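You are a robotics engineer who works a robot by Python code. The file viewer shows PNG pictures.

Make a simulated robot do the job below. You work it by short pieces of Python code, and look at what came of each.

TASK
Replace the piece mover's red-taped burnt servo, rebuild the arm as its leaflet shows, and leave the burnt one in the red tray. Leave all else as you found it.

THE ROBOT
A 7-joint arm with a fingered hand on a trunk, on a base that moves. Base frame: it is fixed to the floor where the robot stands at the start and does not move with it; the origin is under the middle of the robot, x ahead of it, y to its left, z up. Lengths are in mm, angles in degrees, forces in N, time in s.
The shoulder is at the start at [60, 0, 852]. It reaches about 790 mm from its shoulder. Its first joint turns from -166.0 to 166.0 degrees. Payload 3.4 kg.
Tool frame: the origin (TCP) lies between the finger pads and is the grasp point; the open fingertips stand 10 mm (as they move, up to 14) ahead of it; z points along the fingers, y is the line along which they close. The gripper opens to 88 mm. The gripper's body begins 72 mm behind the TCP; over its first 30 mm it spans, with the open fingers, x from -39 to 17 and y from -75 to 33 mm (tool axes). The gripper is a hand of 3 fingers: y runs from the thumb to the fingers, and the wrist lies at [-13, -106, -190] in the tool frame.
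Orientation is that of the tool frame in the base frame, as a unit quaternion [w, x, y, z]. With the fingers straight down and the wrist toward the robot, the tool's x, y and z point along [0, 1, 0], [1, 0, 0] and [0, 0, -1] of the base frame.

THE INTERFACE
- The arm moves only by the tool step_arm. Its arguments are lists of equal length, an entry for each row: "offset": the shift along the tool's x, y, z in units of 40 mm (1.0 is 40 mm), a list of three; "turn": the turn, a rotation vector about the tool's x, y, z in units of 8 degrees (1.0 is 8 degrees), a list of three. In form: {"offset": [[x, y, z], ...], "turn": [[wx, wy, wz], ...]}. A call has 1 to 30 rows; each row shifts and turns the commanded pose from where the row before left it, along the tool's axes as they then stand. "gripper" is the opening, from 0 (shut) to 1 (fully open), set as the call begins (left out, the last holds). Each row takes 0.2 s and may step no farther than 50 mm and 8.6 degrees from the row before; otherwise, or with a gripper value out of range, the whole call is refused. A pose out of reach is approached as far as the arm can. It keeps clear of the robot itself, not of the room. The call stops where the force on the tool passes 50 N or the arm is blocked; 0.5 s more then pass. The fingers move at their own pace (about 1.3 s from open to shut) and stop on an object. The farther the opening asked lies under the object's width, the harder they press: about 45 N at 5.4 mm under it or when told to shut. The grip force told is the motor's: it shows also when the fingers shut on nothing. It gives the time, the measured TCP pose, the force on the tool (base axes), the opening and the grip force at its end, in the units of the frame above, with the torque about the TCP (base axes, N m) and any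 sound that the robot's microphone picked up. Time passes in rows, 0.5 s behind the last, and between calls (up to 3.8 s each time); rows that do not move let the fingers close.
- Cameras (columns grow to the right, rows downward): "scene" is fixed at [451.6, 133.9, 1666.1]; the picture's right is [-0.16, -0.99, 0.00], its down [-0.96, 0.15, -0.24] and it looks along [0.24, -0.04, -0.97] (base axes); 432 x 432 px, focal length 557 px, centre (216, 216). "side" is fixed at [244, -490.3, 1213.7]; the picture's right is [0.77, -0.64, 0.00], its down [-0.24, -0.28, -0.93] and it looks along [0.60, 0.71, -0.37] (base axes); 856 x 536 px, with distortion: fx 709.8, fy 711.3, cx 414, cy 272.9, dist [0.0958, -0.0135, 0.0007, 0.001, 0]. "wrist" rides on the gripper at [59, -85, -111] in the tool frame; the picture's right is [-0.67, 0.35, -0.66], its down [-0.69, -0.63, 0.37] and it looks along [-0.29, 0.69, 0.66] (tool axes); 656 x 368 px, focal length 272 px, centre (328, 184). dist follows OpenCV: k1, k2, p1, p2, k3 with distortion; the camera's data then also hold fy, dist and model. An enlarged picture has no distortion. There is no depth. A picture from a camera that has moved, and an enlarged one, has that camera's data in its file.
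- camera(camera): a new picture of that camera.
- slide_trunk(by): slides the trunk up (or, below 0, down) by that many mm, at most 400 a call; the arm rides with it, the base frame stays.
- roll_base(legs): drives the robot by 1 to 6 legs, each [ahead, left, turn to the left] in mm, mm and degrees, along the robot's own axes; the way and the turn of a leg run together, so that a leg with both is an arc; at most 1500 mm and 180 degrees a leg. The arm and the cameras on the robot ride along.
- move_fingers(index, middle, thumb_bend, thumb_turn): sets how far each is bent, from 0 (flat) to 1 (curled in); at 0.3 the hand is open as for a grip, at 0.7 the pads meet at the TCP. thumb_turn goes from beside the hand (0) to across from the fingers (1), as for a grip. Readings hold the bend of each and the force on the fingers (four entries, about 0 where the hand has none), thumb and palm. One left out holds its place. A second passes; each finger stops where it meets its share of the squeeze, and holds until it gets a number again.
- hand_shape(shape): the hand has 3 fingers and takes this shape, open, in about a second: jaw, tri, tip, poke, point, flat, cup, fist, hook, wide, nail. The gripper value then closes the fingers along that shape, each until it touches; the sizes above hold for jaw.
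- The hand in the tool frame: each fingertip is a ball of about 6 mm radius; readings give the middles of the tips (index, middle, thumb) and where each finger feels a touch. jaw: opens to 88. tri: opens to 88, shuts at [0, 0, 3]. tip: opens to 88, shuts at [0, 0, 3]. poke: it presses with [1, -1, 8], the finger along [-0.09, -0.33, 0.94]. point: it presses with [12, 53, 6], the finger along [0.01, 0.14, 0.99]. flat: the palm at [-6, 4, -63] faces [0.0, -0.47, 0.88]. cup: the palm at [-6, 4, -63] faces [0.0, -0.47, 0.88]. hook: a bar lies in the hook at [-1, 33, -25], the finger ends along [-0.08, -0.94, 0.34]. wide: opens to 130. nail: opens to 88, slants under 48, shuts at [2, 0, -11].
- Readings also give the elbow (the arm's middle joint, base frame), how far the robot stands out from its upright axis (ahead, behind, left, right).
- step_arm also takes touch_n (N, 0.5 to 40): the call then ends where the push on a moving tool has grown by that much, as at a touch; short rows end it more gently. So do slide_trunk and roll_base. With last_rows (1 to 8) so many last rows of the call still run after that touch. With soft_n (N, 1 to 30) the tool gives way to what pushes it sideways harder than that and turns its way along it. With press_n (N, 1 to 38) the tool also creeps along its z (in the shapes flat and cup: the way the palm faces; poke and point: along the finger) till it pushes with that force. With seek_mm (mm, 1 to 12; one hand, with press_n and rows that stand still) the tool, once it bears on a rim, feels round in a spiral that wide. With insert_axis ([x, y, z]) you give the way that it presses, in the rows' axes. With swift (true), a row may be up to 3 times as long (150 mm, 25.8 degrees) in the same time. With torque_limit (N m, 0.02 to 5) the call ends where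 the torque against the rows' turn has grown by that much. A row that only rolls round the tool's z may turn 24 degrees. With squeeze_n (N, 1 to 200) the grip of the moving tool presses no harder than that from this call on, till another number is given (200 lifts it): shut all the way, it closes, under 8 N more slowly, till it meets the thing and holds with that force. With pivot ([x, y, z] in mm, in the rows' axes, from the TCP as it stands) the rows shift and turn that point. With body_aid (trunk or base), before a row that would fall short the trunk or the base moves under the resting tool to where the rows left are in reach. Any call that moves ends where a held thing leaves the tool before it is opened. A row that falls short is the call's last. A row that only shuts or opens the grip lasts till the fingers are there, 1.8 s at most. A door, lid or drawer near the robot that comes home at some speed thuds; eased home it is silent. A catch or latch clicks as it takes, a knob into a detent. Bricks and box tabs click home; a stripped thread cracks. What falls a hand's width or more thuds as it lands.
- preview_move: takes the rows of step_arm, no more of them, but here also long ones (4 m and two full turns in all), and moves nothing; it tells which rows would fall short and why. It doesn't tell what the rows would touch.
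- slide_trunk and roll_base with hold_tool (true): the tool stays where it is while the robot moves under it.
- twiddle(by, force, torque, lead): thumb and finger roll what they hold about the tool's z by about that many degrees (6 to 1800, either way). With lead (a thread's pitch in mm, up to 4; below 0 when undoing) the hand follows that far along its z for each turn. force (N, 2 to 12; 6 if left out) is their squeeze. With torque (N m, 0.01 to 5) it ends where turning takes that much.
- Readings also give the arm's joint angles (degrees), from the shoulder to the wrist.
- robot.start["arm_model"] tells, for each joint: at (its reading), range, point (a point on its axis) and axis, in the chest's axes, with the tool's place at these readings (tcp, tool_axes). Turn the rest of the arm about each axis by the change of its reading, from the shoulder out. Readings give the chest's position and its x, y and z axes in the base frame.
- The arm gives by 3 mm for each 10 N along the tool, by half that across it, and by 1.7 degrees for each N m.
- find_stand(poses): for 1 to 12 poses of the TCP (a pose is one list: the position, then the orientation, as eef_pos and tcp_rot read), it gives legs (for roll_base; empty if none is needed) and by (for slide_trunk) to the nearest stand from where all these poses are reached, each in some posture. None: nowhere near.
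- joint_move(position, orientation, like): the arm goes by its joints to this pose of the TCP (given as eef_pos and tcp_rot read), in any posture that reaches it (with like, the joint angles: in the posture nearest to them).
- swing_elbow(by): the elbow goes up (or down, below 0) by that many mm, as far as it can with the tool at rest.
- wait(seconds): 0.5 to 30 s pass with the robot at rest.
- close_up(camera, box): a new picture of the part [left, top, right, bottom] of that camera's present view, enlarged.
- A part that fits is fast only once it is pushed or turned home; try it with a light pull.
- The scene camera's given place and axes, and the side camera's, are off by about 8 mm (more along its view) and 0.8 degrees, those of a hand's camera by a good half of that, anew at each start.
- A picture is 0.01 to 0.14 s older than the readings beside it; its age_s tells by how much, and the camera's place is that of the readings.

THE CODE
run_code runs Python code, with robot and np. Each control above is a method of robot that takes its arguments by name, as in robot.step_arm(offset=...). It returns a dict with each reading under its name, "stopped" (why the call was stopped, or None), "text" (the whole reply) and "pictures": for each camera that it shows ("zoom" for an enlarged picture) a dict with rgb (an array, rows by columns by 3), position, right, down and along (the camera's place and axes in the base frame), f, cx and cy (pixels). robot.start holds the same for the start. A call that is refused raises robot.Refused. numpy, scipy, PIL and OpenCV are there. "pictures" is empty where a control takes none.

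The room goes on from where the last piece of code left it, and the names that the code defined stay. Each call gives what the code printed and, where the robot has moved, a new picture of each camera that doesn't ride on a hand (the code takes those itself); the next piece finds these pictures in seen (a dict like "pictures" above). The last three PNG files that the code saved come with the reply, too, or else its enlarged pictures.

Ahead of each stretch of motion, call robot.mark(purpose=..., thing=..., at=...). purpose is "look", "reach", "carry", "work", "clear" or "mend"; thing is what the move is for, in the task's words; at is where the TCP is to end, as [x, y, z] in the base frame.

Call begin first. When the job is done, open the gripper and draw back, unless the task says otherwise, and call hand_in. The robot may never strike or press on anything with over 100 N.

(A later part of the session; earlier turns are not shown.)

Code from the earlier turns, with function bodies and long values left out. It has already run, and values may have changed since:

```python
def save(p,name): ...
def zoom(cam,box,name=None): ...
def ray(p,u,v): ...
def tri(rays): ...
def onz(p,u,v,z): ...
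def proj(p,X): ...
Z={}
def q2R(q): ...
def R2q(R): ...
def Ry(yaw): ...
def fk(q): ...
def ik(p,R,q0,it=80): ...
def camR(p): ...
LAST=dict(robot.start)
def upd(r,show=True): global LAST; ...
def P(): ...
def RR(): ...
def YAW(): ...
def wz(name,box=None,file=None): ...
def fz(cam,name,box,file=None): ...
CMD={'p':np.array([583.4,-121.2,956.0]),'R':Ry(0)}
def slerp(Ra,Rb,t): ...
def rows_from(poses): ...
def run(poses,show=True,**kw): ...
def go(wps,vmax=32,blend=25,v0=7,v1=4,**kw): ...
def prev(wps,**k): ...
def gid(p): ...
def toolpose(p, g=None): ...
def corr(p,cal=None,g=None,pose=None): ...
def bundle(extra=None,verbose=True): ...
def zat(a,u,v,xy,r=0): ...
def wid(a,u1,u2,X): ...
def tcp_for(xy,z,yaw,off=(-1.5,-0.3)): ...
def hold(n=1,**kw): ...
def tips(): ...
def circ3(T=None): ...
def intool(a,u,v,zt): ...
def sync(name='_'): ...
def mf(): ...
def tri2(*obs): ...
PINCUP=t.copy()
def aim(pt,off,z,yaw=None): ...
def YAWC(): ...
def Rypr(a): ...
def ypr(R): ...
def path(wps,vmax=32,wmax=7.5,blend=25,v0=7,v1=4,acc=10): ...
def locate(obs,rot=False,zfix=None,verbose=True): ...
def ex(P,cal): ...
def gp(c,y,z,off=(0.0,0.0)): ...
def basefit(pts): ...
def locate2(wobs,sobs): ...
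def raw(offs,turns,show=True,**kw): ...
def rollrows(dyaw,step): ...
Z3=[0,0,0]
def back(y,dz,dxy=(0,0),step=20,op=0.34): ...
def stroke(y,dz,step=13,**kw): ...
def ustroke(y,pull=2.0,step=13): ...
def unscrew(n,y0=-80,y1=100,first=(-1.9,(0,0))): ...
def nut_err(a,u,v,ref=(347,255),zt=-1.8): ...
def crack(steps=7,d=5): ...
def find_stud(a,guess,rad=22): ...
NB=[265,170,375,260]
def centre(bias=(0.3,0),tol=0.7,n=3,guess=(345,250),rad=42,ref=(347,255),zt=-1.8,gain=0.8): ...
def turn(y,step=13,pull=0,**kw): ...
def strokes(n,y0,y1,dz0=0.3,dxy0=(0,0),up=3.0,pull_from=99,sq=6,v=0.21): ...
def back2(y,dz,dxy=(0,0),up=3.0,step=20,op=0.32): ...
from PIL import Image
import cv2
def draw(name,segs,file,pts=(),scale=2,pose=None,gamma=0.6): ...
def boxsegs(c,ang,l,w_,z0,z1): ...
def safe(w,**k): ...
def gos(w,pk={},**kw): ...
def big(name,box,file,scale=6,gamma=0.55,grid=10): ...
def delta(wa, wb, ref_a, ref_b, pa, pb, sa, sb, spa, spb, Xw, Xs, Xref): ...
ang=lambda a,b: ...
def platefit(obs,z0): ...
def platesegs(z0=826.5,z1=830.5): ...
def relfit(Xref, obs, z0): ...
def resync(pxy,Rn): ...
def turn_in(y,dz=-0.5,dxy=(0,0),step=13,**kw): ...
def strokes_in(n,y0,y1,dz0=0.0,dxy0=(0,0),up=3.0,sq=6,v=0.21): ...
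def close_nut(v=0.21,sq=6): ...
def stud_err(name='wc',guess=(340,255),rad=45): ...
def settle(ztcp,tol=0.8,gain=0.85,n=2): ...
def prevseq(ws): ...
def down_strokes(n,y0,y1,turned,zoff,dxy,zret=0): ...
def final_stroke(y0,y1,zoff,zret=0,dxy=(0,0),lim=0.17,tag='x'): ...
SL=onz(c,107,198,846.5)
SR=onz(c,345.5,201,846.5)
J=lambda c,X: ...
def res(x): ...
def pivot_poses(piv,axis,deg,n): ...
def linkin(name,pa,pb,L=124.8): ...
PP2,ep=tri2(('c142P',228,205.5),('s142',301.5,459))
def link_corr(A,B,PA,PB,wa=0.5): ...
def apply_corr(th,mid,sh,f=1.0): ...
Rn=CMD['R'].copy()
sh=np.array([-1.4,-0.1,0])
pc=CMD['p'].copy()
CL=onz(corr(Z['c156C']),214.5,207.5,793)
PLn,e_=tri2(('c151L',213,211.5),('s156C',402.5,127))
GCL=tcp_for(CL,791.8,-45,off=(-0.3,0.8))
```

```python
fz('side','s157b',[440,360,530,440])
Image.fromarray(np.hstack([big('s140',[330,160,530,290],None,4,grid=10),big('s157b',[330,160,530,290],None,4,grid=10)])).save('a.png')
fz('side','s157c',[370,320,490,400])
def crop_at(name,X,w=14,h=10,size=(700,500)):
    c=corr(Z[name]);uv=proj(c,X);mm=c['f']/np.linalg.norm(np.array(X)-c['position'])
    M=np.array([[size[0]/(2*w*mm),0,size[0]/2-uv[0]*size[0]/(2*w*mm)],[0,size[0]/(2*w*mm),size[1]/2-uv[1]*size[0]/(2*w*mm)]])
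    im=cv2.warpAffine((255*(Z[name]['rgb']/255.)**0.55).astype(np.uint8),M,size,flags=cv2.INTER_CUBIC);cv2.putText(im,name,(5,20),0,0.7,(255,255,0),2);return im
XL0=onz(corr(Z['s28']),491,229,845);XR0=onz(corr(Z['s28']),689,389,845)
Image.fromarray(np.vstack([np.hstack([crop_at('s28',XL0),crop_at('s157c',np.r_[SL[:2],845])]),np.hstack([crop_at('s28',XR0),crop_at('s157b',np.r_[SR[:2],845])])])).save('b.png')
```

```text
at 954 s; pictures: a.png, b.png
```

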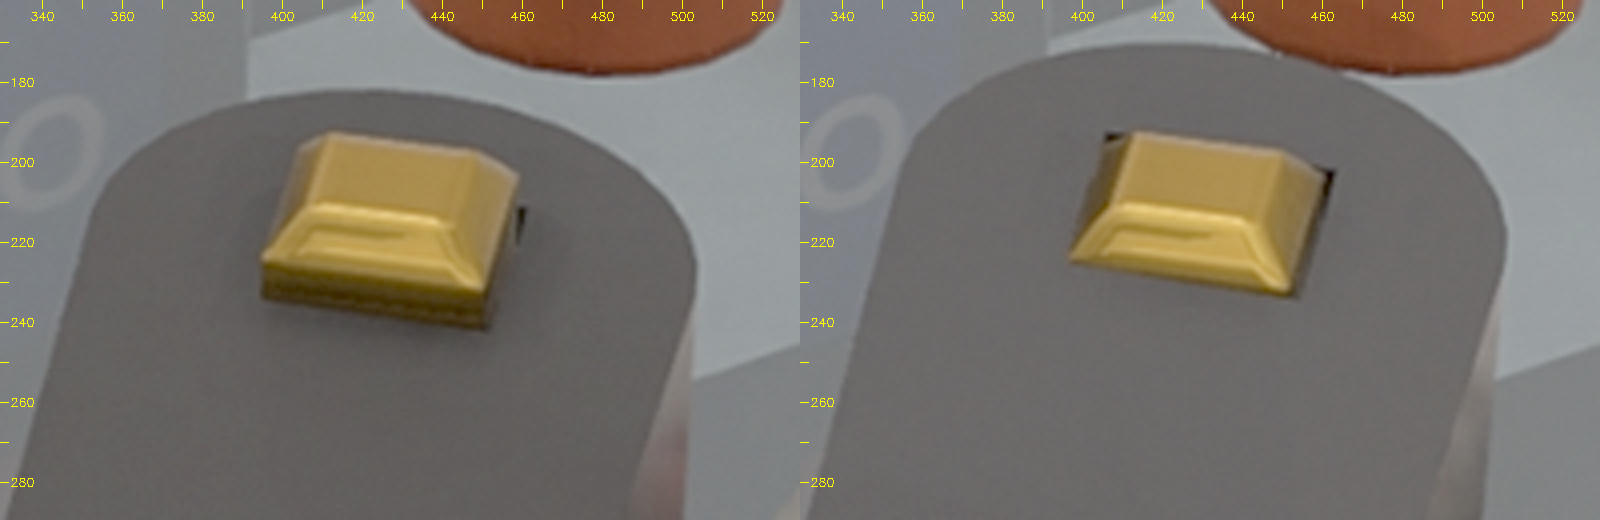

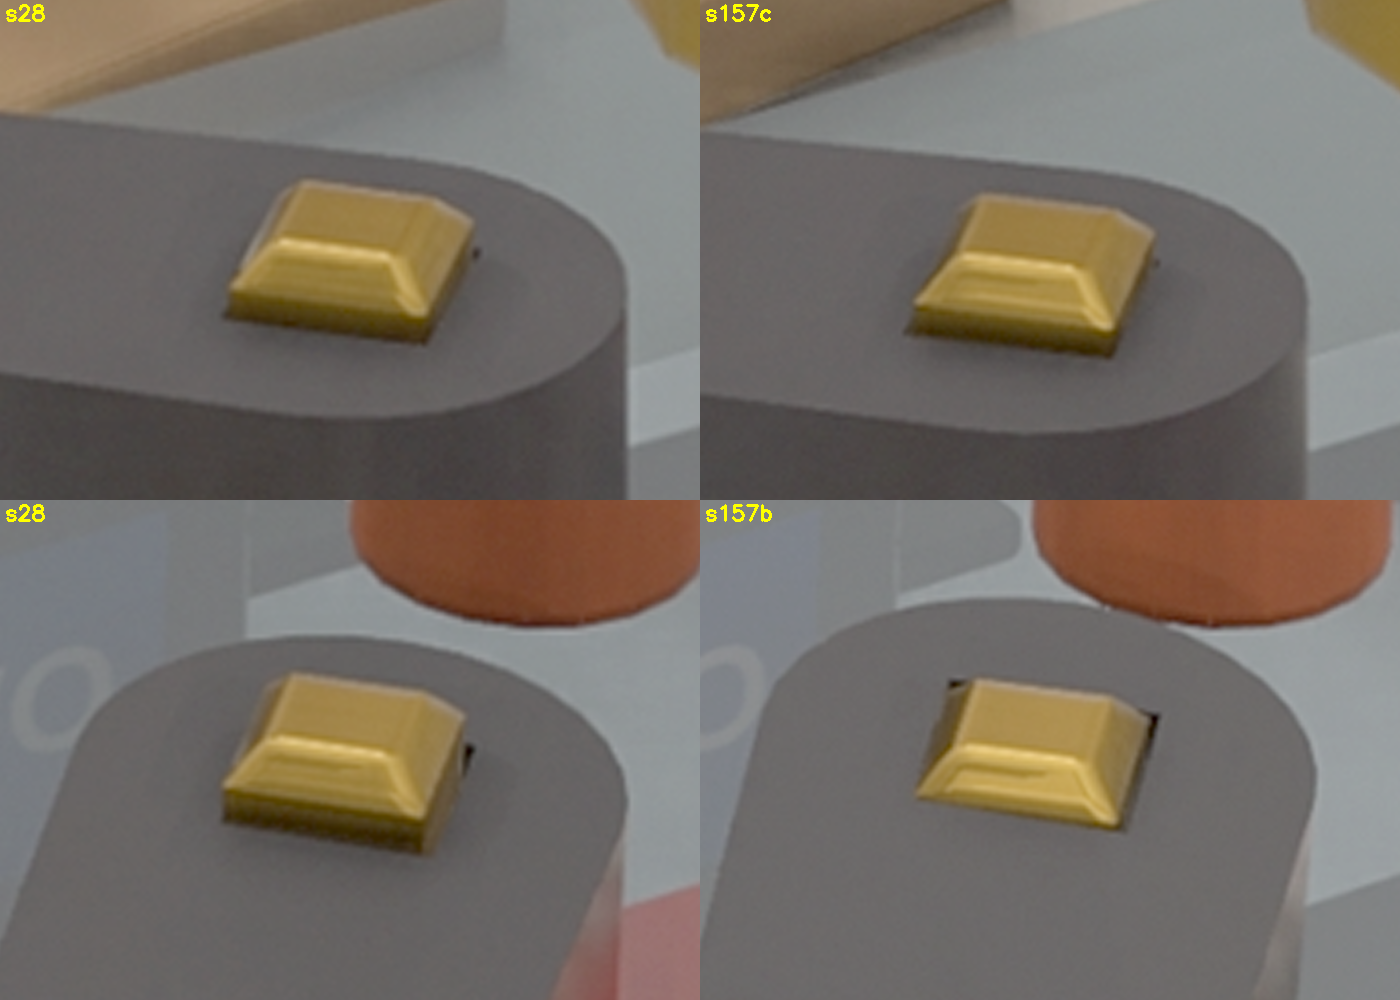

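```python
e=intool('w157',340,255,0.7)-[-0.2,1.5,-1.4];print(e)
raw([e*[0.5,0.5,0.55]/40,e*[0.4,0.4,0.45]/40],[Z3]*2,show=False)
hold(4,gripper=0.092,squeeze_n=8);tips()
wz('w158',NB,'c.png');c_,rad_=circ3();print(c_,rad_)
if LAST['finger forces'][4]>2 and abs(LAST['fingertips'][2][0])<4:
    TC=tcp_for(PLn,872.5,-45,off=(-0.6,1.4))
    robot.mark(purpose='carry',thing='red cap',at=[float(TC[0]),float(TC[1]),861.])
    pc=CMD['p'].copy()
    gos([((pc[0],pc[1],860),-45),((690,100,888),-45),(np.r_[TC[:2],888],-45),(TC,-45)],pk=dict(blend=14,acc=7))
    tips()
    wz('w159',NB);Image.fromarray(big('w159',[120,170,420,368],None,4)).save('a.png')
    fz('side','s159',[350,310,430,375]);Image.fromarray(big('s159',[200,60,600,460],None,2,grid=20)).save('b.png')
    fz('scene','c159L',[208,177,280,249]);Image.fromarray(big('c159L',[150,130,290,270],None,5)).save('c.png');print(toolpose(Z['w159'])[0])
```

```text
[-0.13  0.96  2.1 ]
t=955.8 p [713.1 126.8 792.2] yaw -44.72 zax [ 0.15 -0.06] F [-0.4, 1.2, -0.7] T [-0.03, 0.0, 0.0] w 13.5 ff 5.5 stop: None
tips [[7.1, 10.3, 3.8], [-7.5, 11.1, 3.2], [0.0, -12.5, 1.8]] ff [1.0, 2.4, 0.0, 0.0, 3.4, 0.0]
[-0.77  0.25] 12.76954638473963
t=958.4 p [652.8  54.4 872. ] yaw -44.72 zax [ 0.15 -0.06] F [-0.6, -1.0, -0.3] T [-0.03, 0.01, -0.01] w 12.4 ff 5.9 stop: None
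tips [[7.7, 9.5, 2.7], [-6.7, 11.0, 2.8], [0.0, -12.5, 1.8]] ff [1.4, 3.3, 0.0, 0.1, 4.2, 0.0]
[653.16  53.32 872.7 ]
at 958 s; pictures: scene, side, a.png, b.png, c.png
```

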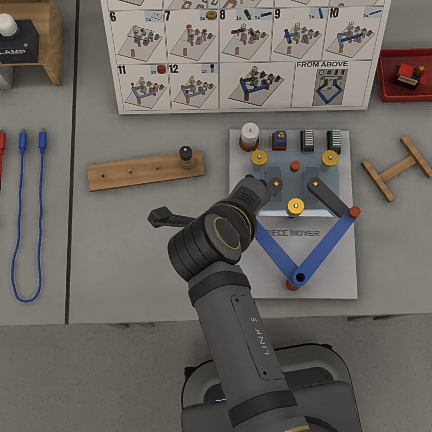

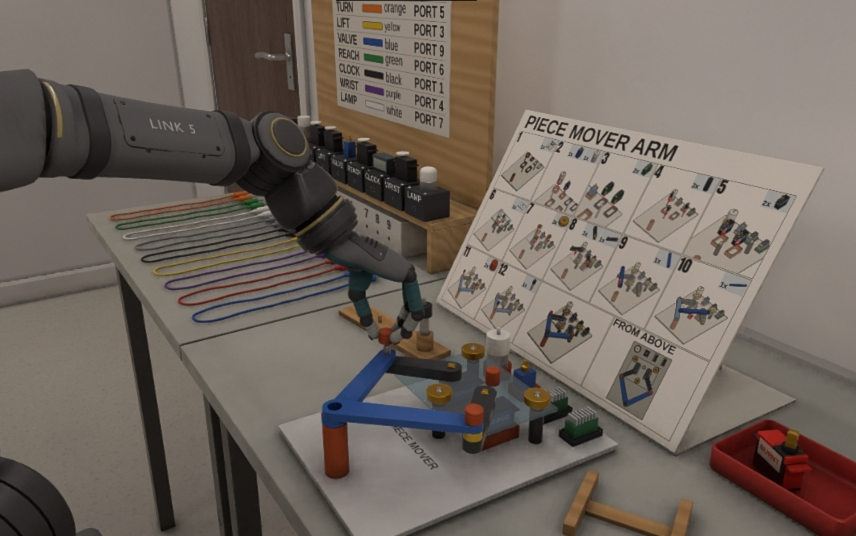

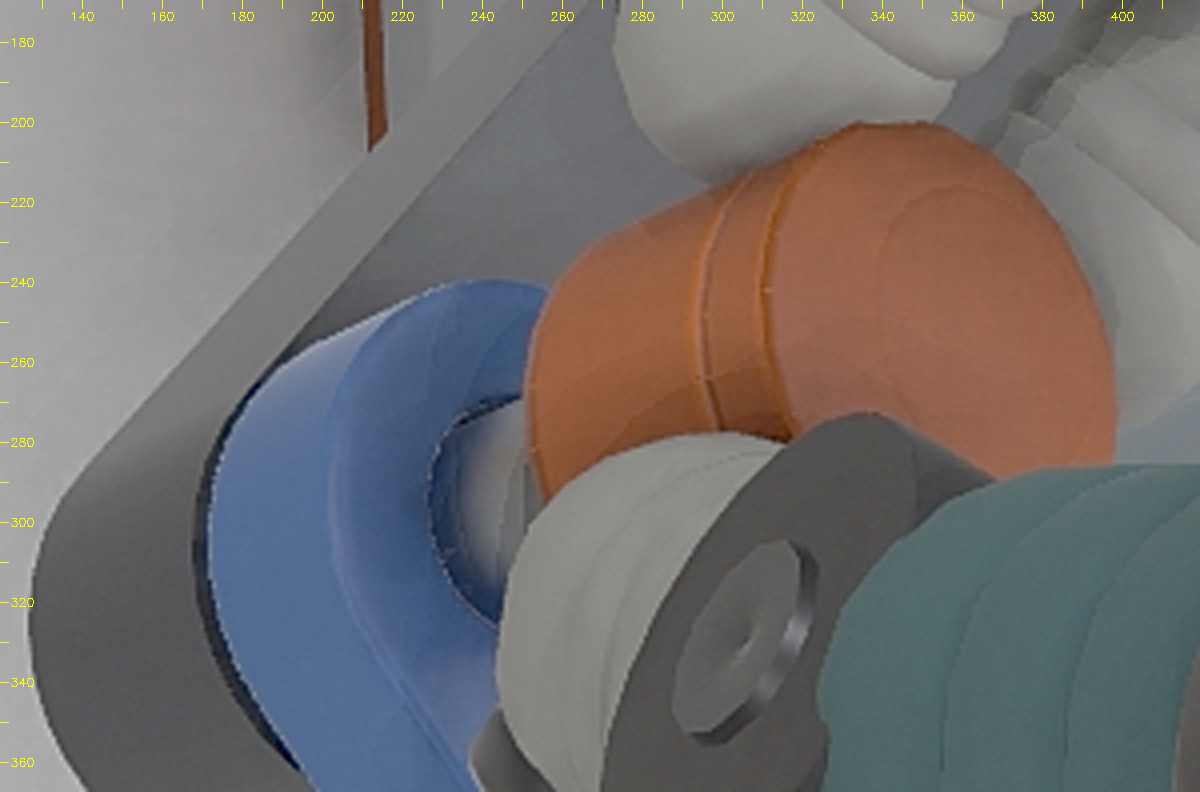

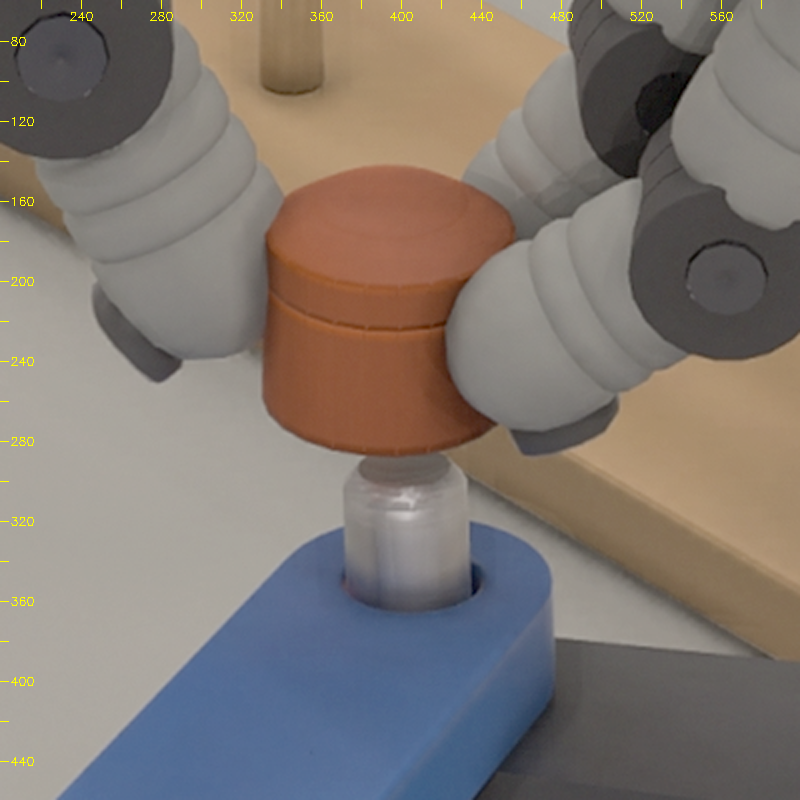

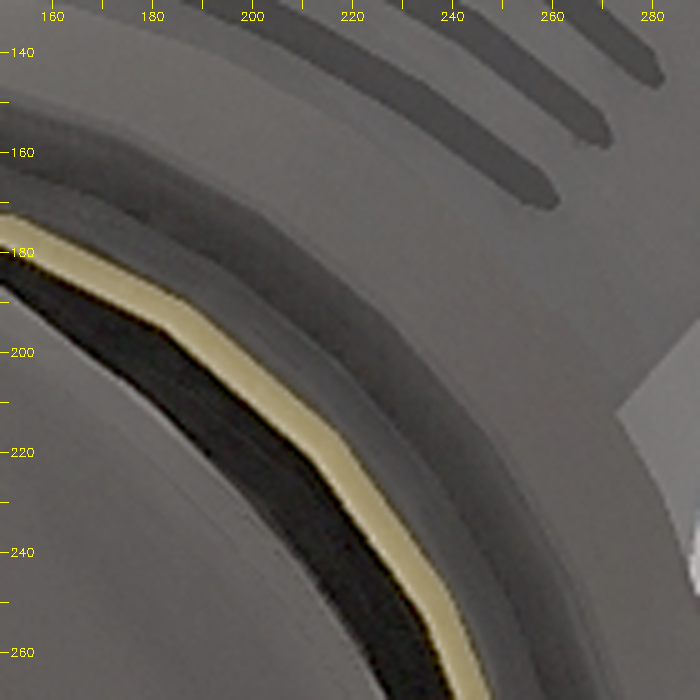

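```python
x=relfit(PLn,[('w159',(354,256),(251.5,298),np.r_[PLn[:2],850.5]),('s159',(394.5,175),(402,292))],875)
xb=relfit(PLn,[('w159',(292,278),(251.5,298),np.r_[PLn[:2],850.5]),('s159',(393,258.5),(402,292))],863)
sh=np.r_[-(x[:2]*0.5+xb[:2]*0.5),0]
pc=CMD['p'].copy();Rn=CMD['R'].copy()
if np.linalg.norm(sh)<3:
    r=run([(pc+sh+[0,0,-0.7],Rn)]+[(pc+sh+[0,0,-0.7-1.7*i],Rn) for i in range(1,9)],touch_n=2.5)
    tips();print([l for l in LAST['text'].split('\n') if 'heard' in l])
    fz('side','s160',[350,310,430,375]);Image.fromarray(big('s160',[200,60,600,460],None,2,grid=20)).save('b.png')
    wz('w160',NB,'a.png')
```

```text
dx dy z [  0.01   1.03 874.44] res [ 0. -0. -0.  0.]
dx dy z [  0.12   1.79 862.27] res [-0.03  0.07  0.07 -0.04]
t=961.1 p [652.7  53.  859.9] yaw -44.72 zax [ 0.15 -0.06] F [-0.3, 0.3, 1.0] T [0.01, -0.01, 0.02] w 11.3 ff 7.7 stop: stopped in row 9: the force on the tool changed by as much as was asked; the commanded pose now lies on the row's line, as far along as the tool got
STOPPED stopped in row 9: the force on the tool changed by as much as was asked; the commanded pose now lies on the row's line, as far along as the tool got
tips [[7.4, 8.7, 2.1], [-7.2, 10.4, 3.1], [0.0, -12.5, 1.8]] ff [2.6, 4.6, 0.0, 0.0, 6.2, 0.0]
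['heard: snap']
at 961 s; pictures: scene, side, b.png, a.png
```

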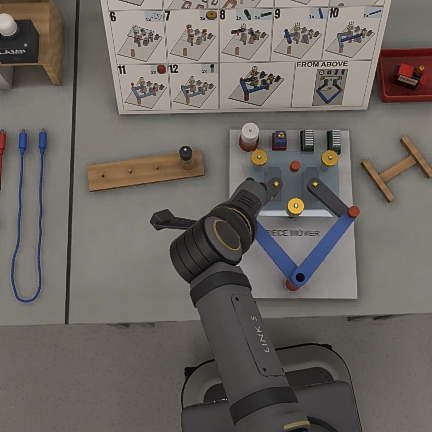

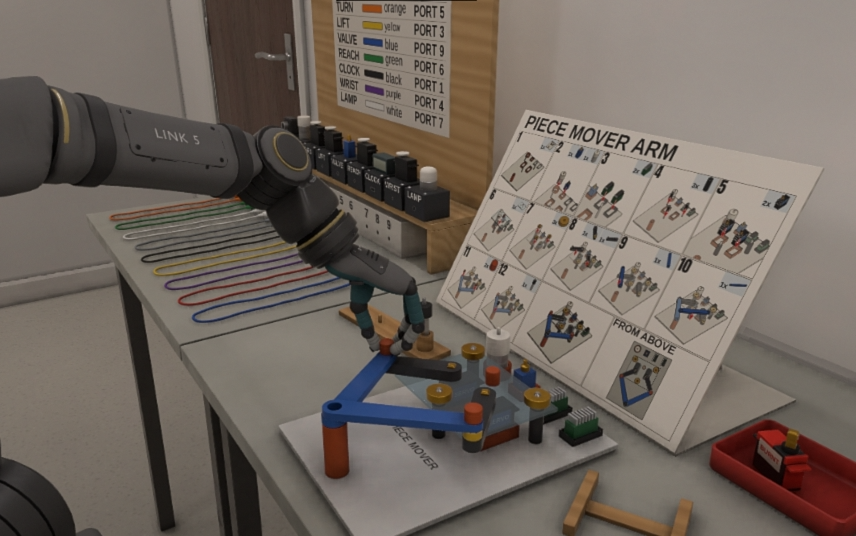

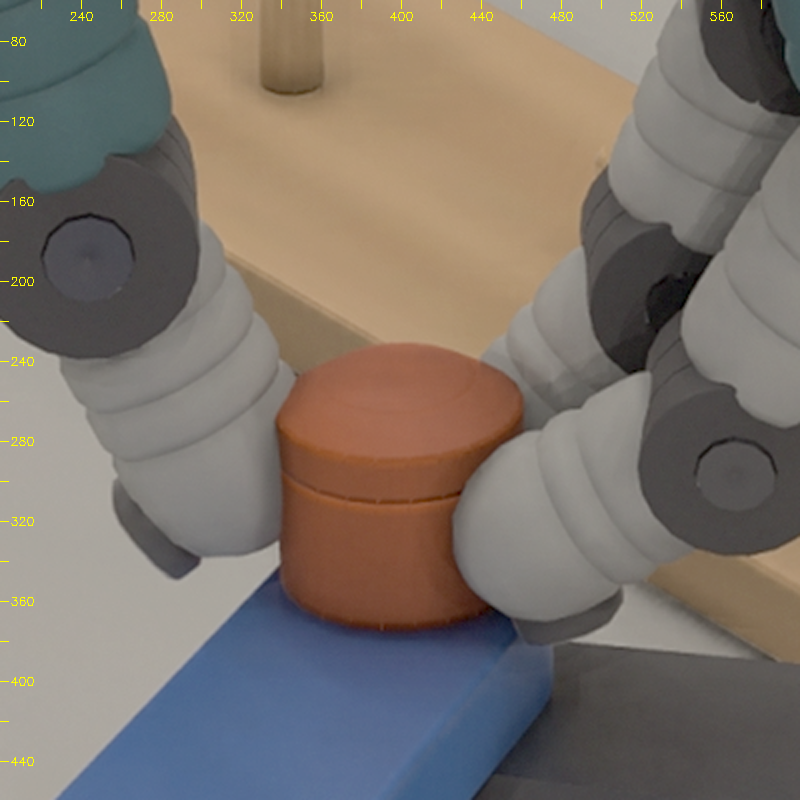

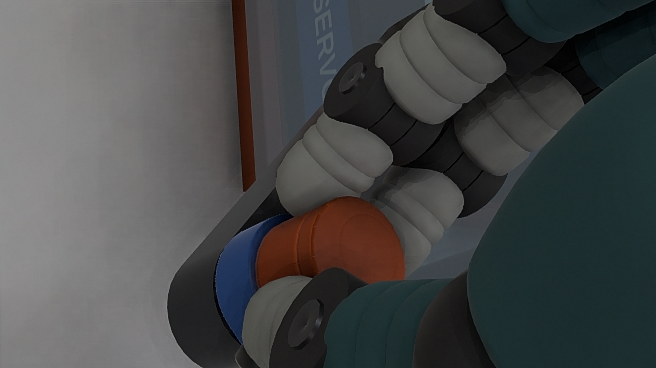

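```python
t=resync(pc+sh,Rn);pc=CMD['p'].copy()
robot.mark(purpose='clear',thing='red cap',at=[float(pc[0]),float(pc[1]),895.])
hold(2,gripper=0.29)
fz('scene','c161P',[260,245,332,317]);fz('side','s161P',[295,385,375,450])
Image.fromarray(np.hstack([big('c161P',[160,120,310,270],None,4),big('s161P',[280,100,580,400],None,2,grid=20)])).save('a.png')
fz('side','s161',[425,345,515,420]);Image.fromarray(np.hstack([crop_at('s161',np.r_[SL[:2],845]),crop_at('s161',np.r_[SR[:2],845])])).save('b.png')
print([k for k in Z if k[0] in 'st' and k[1:3].rstrip('bfa').isdigit() and int(k[1:3].rstrip('bfa'))<14 and len(k.rstrip('bfaLPRCc'))<=3])
```

```text
t=962.4 p [652.7  52.9 859.4] yaw -44.72 zax [ 0.26 -0.02] F [-0.2, -0.5, -0.3] T [0.01, 0.0, 0.01] w 25.4 ff 0.1 stop: None
['s1', 's2', 's3', 's4', 's5', 't4', 't5', 't1', 't2', 't3', 't6', 's6', 's7', 't7', 's8', 's9', 's10', 's11', 's1b', 's2b', 't2b', 's12', 's12b', 's13', 's13b', 's5b']
at 962 s; pictures: scene, side, a.png, b.png
```

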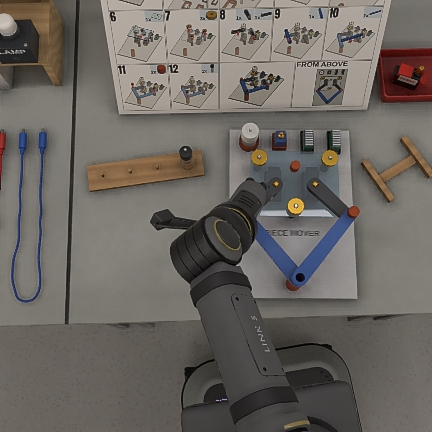

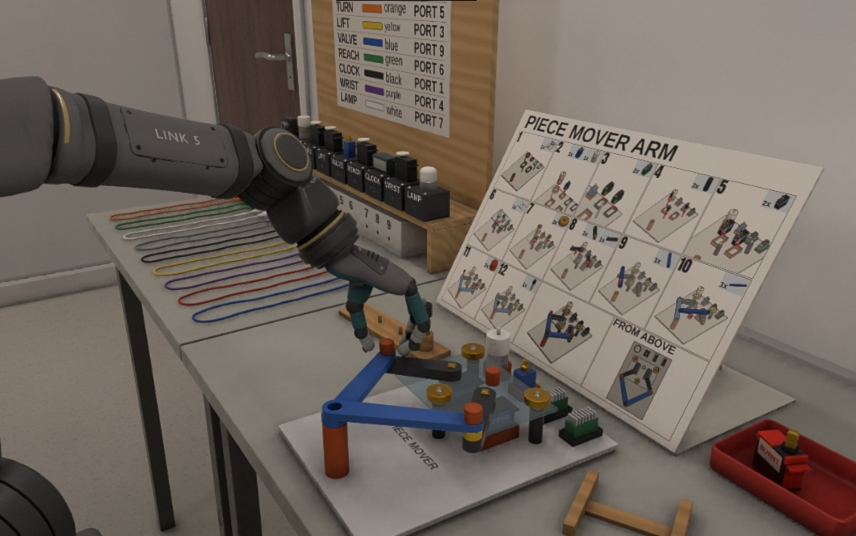

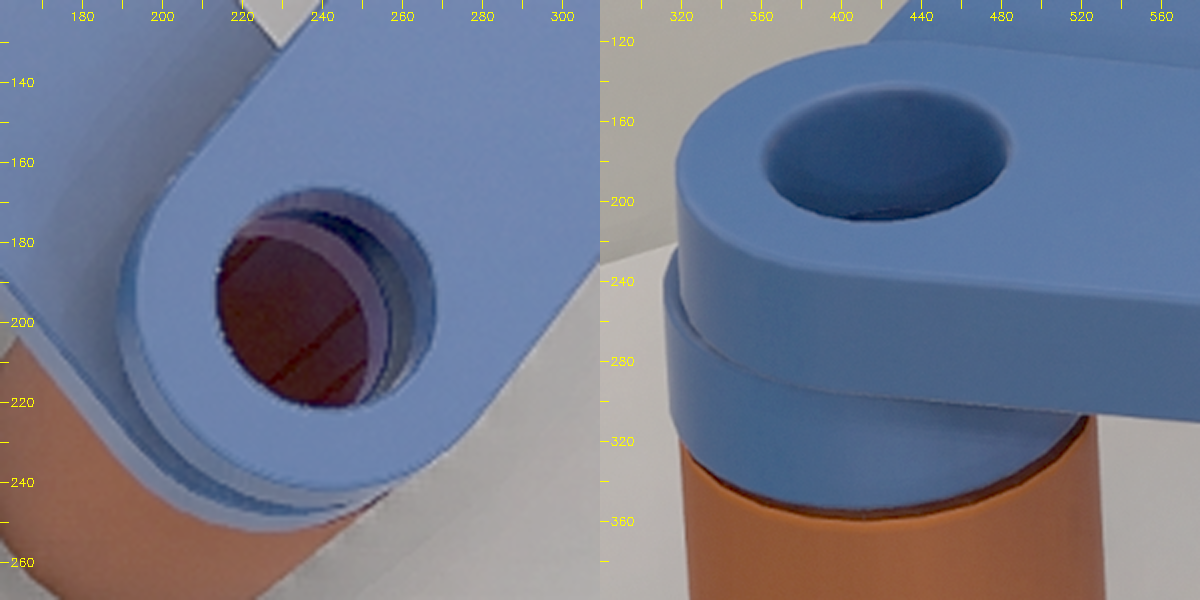

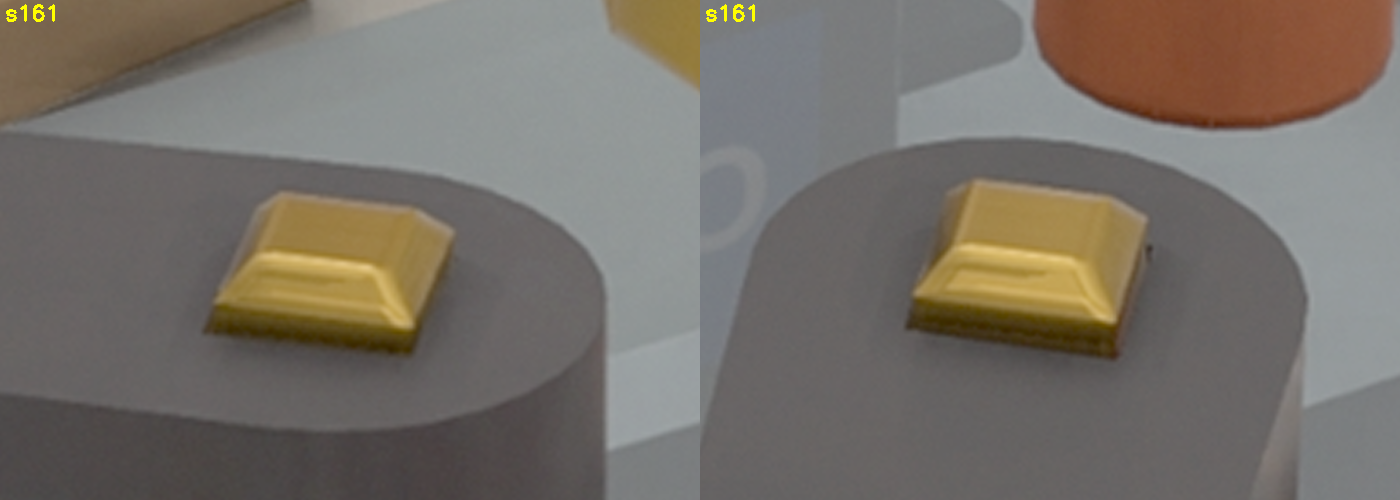

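```python
cP=corr(Z['c161P']);HRk=onz(cP,241,194,859.4);HLk=onz(cP,230,201,851.4);print(HRk-PP2,HLk-PP2,PP2,PINCUP)
def tile(keys,w=428,n=4):
    ims=[]
    for k in keys:
        im=Z[k]['rgb'];s=w/im.shape[1];im=cv2.resize(im,(w,int(im.shape[0]*s)));c=np.zeros((300,w,3),np.uint8);c[:min(300,im.shape[0])]=im[:300];cv2.putText(c,k,(3,18),0,0.6,(255,255,0),2);ims.append(c)
    while len(ims)%n: ims.append(ims[0]*0)
    return np.vstack([np.hstack(ims[i:i+n]) for i in range(0,len(ims),n)])
Image.fromarray(tile(['s5b','s6','s7','s8','s9','s10','s11','s12','w5b','w6','w7b','w8','w9','w10','w11','w12'])).save('a.png')
```

```text
[ 0.6  -0.95 16.03] [0.23 0.63 8.03] [544.23 -10.88 843.37] [768.31 121.57 842.79]
at 962 s; pictures: a.png
```

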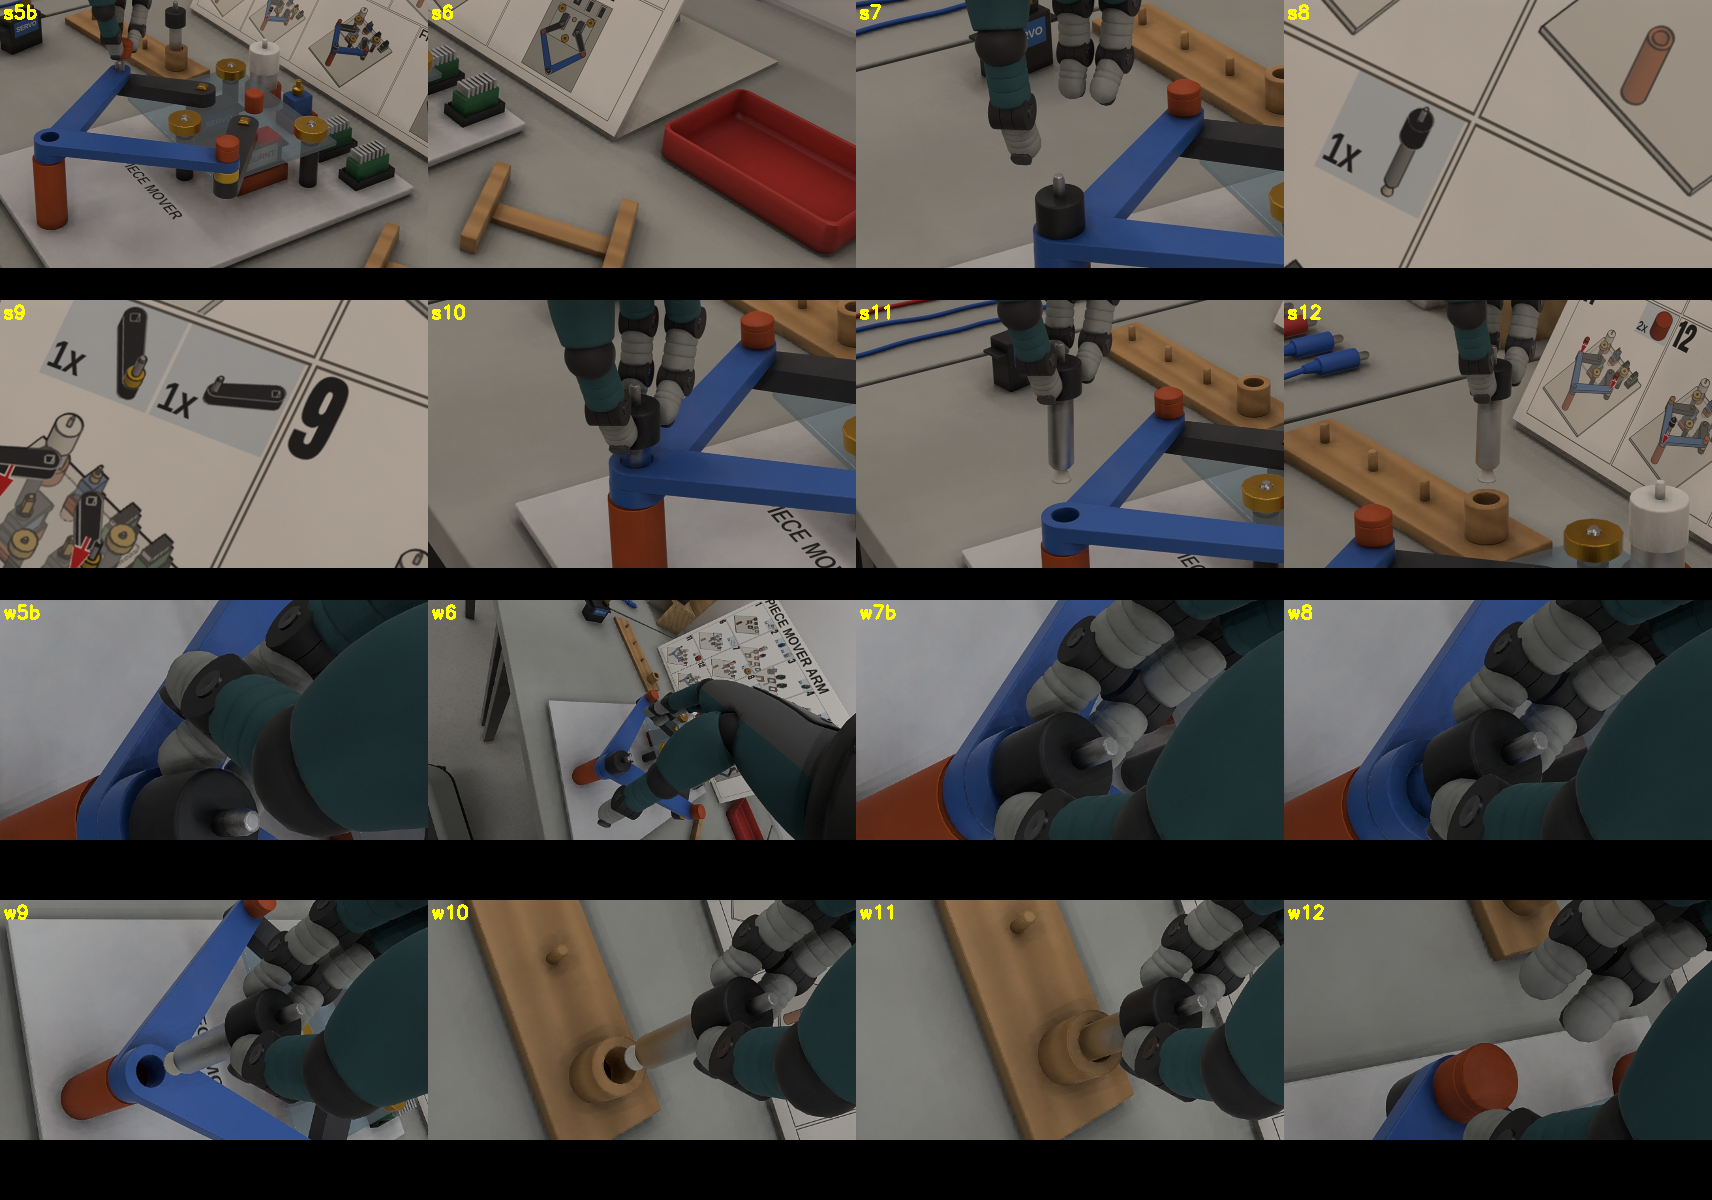

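```python
fz('scene','c162',[150,120,222,192]);Image.fromarray(big('c162',[140,110,290,300],None,4)).save('b.png')
GPn=PINCUP+[-0.5,0.3,0]
robot.mark(purpose='reach',thing='joint pin',at=[float(a) for a in GPn])
gos([((pc[0],pc[1],895),-45),((730,100,897),10),(np.r_[GPn[:2],895],30),(GPn+[0,0,2],30)],pk=dict(blend=16),gripper=0.37)
wz('w162',NB,'a.png');print(toolpose(Z['w162'])[0]);save(Z['w8'],'c.png')
```

```text
t=966.0 p [766.5 121.5 844.8] yaw 30.25 zax [0.27 0.24] F [-0.4, 0.4, -0.5] T [0.06, -0.01, -0.02] w 32.8 ff 0.0 stop: None
[767.21 122.16 844.97]
at 966 s; pictures: scene, side, b.png, a.png, c.png
```

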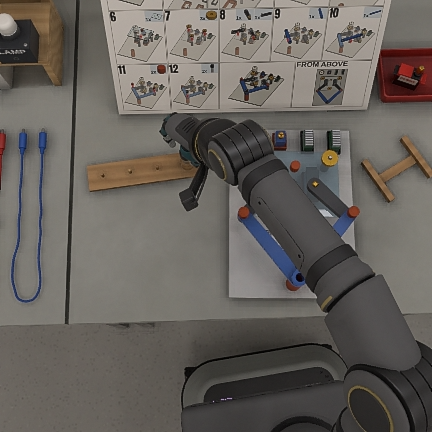

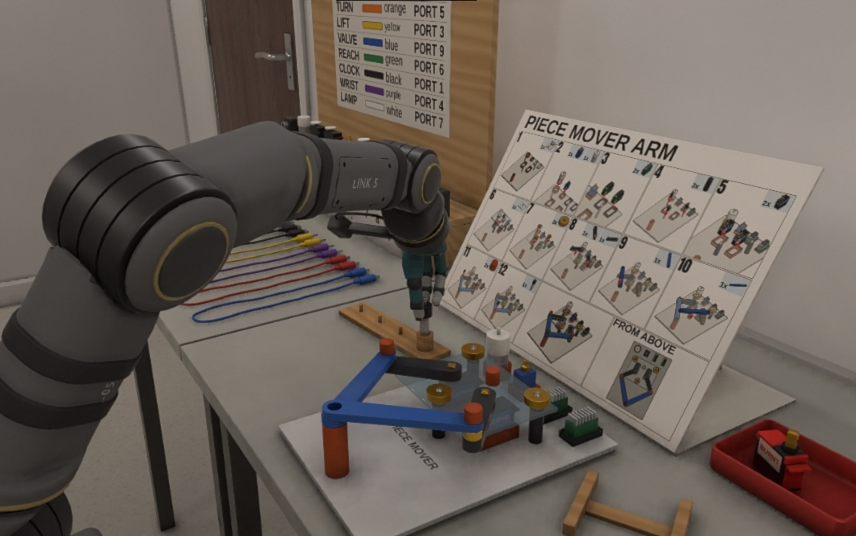

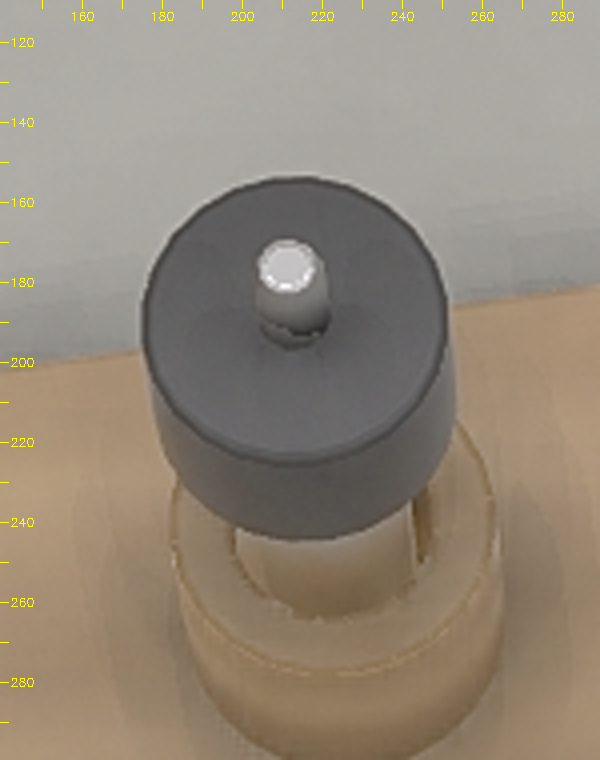

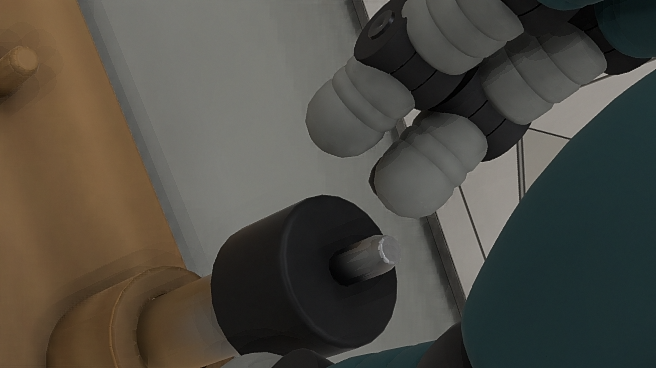

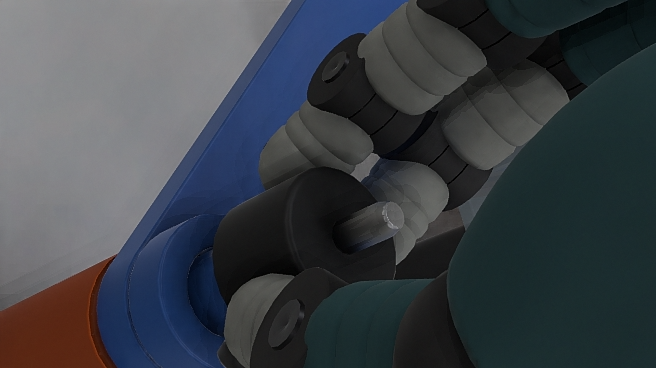

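```python
print(intool('w162',388,250,-13),intool('w162',341,269,-5),intool('w8',393,216,-14))
for z in (856,857,858,859): print(onz(corr(Z['c162']),211,176,z),onz(corr(Z['w162']),388,250,z))
print(tri2(('c162',211,176),('w162',388,250)))
```

```text
[  1.39  -2.89 -13.  ] [ 1.75 -3.59 -5.  ] [  0.6    3.07 -14.  ]
[766.12 122.53 856.  ] [766.01 121.73 856.  ]
[765.74 122.54 857.  ] [764.96 121.82 857.  ]
[765.35 122.54 858.  ] [763.91 121.9  858.  ]
[764.97 122.55 859.  ] [762.86 121.99 859.  ]
(array([766.07, 122.13, 856.  ]), [0.4028491139946801, 0.40284911399466866])
at 966 s; pictures: none, as the robot has not moved
```

```python
e=intool('w162',341,269,-3.2)-[-0.2,1.4,-5.7];print(e)
raw([e*[0.5,0.5,0.55]/40,e*[0.42,0.42,0.45]/40],[Z3]*2,show=False)
wz('w163a',NB,'b.png')
hold(4,gripper=0.145,squeeze_n=8);tips()
wz('w163',NB,'a.png');print(toolpose(Z['w163'])[0])
```

```text
[ 0.97 -3.58  2.5 ]
t=968.4 p [765.9 122.4 842.5] yaw 30.25 zax [0.21 0.14] F [0.6, 0.1, -0.5] T [-0.01, -0.01, -0.04] w 15.3 ff 8.1 stop: None
tips [[7.4, 11.9, 3.6], [-7.1, 12.2, 3.9], [0.1, -13.3, 1.6]] ff [3.6, 3.9, 0.0, 0.0, 7.1, 0.1]
[765.04 122.11 842.15]
at 968 s; pictures: scene, side, b.png, a.png
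```

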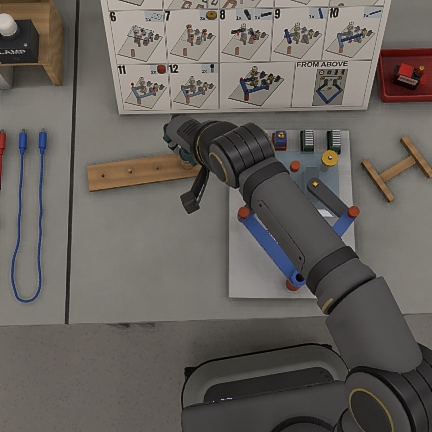

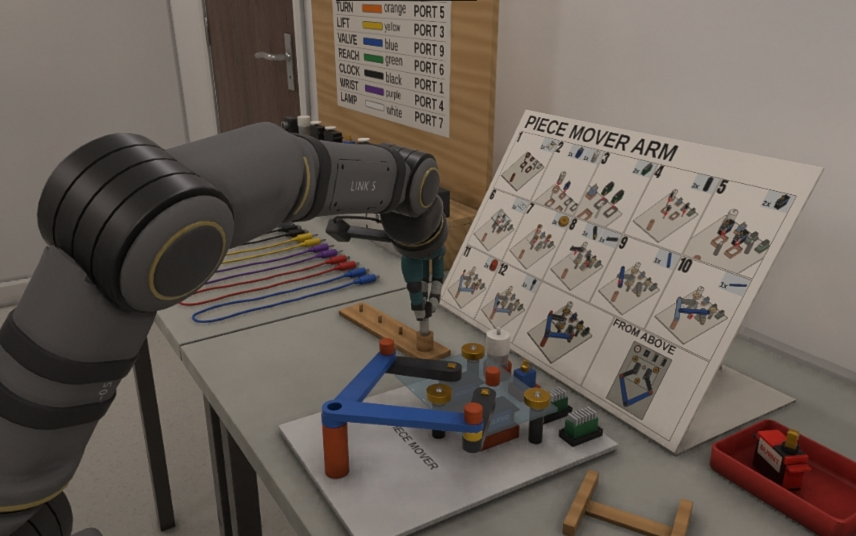

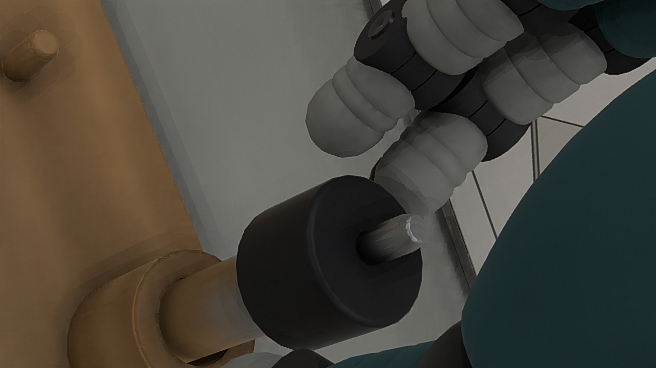

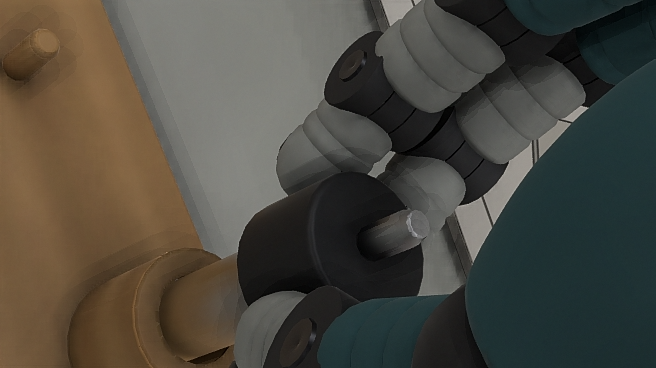

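```python
AIM=PP2[:2]+[0.4,-0.16]
TP=tcp_for(AIM,920,30,off=(-0.4,0.6))
robot.mark(purpose='carry',thing='joint pin',at=[float(TP[0]),float(TP[1]),869.5])
pc=CMD['p'].copy()
gos([((pc[0],pc[1],900),30),((720,95,940),30),(np.r_[TP[:2],940],30),(TP,30)],pk=dict(blend=18,acc=6,vmax=28,v0=5))
tips()
wz('w164',[230,170,380,300]);Image.fromarray(big('w164',[100,60,500,368],None,3)).save('a.png')
fz('side','s164',[285,335,385,430]);Image.fromarray(big('s164',[250,0,600,537],None,2,grid=20)).save('b.png')
fz('scene','c164P',[270,235,342,307],'c.png');print(toolpose(Z['w164'])[0])
```

```text
t=972.6 p [542.2 -10.  921. ] yaw 30.16 zax [ 0.2  -0.11] F [0.4, -0.2, -0.9] T [0.01, 0.01, -0.01] w 15.2 ff 8.7 stop: None
tips [[6.9, 11.4, 2.8], [-7.1, 12.2, 3.9], [0.1, -13.3, 1.6]] ff [3.7, 4.0, 0.0, 0.1, 6.8, 0.0]
[542.8  -10.65 920.7 ]
at 973 s; pictures: scene, side, a.png, b.png, c.png
```

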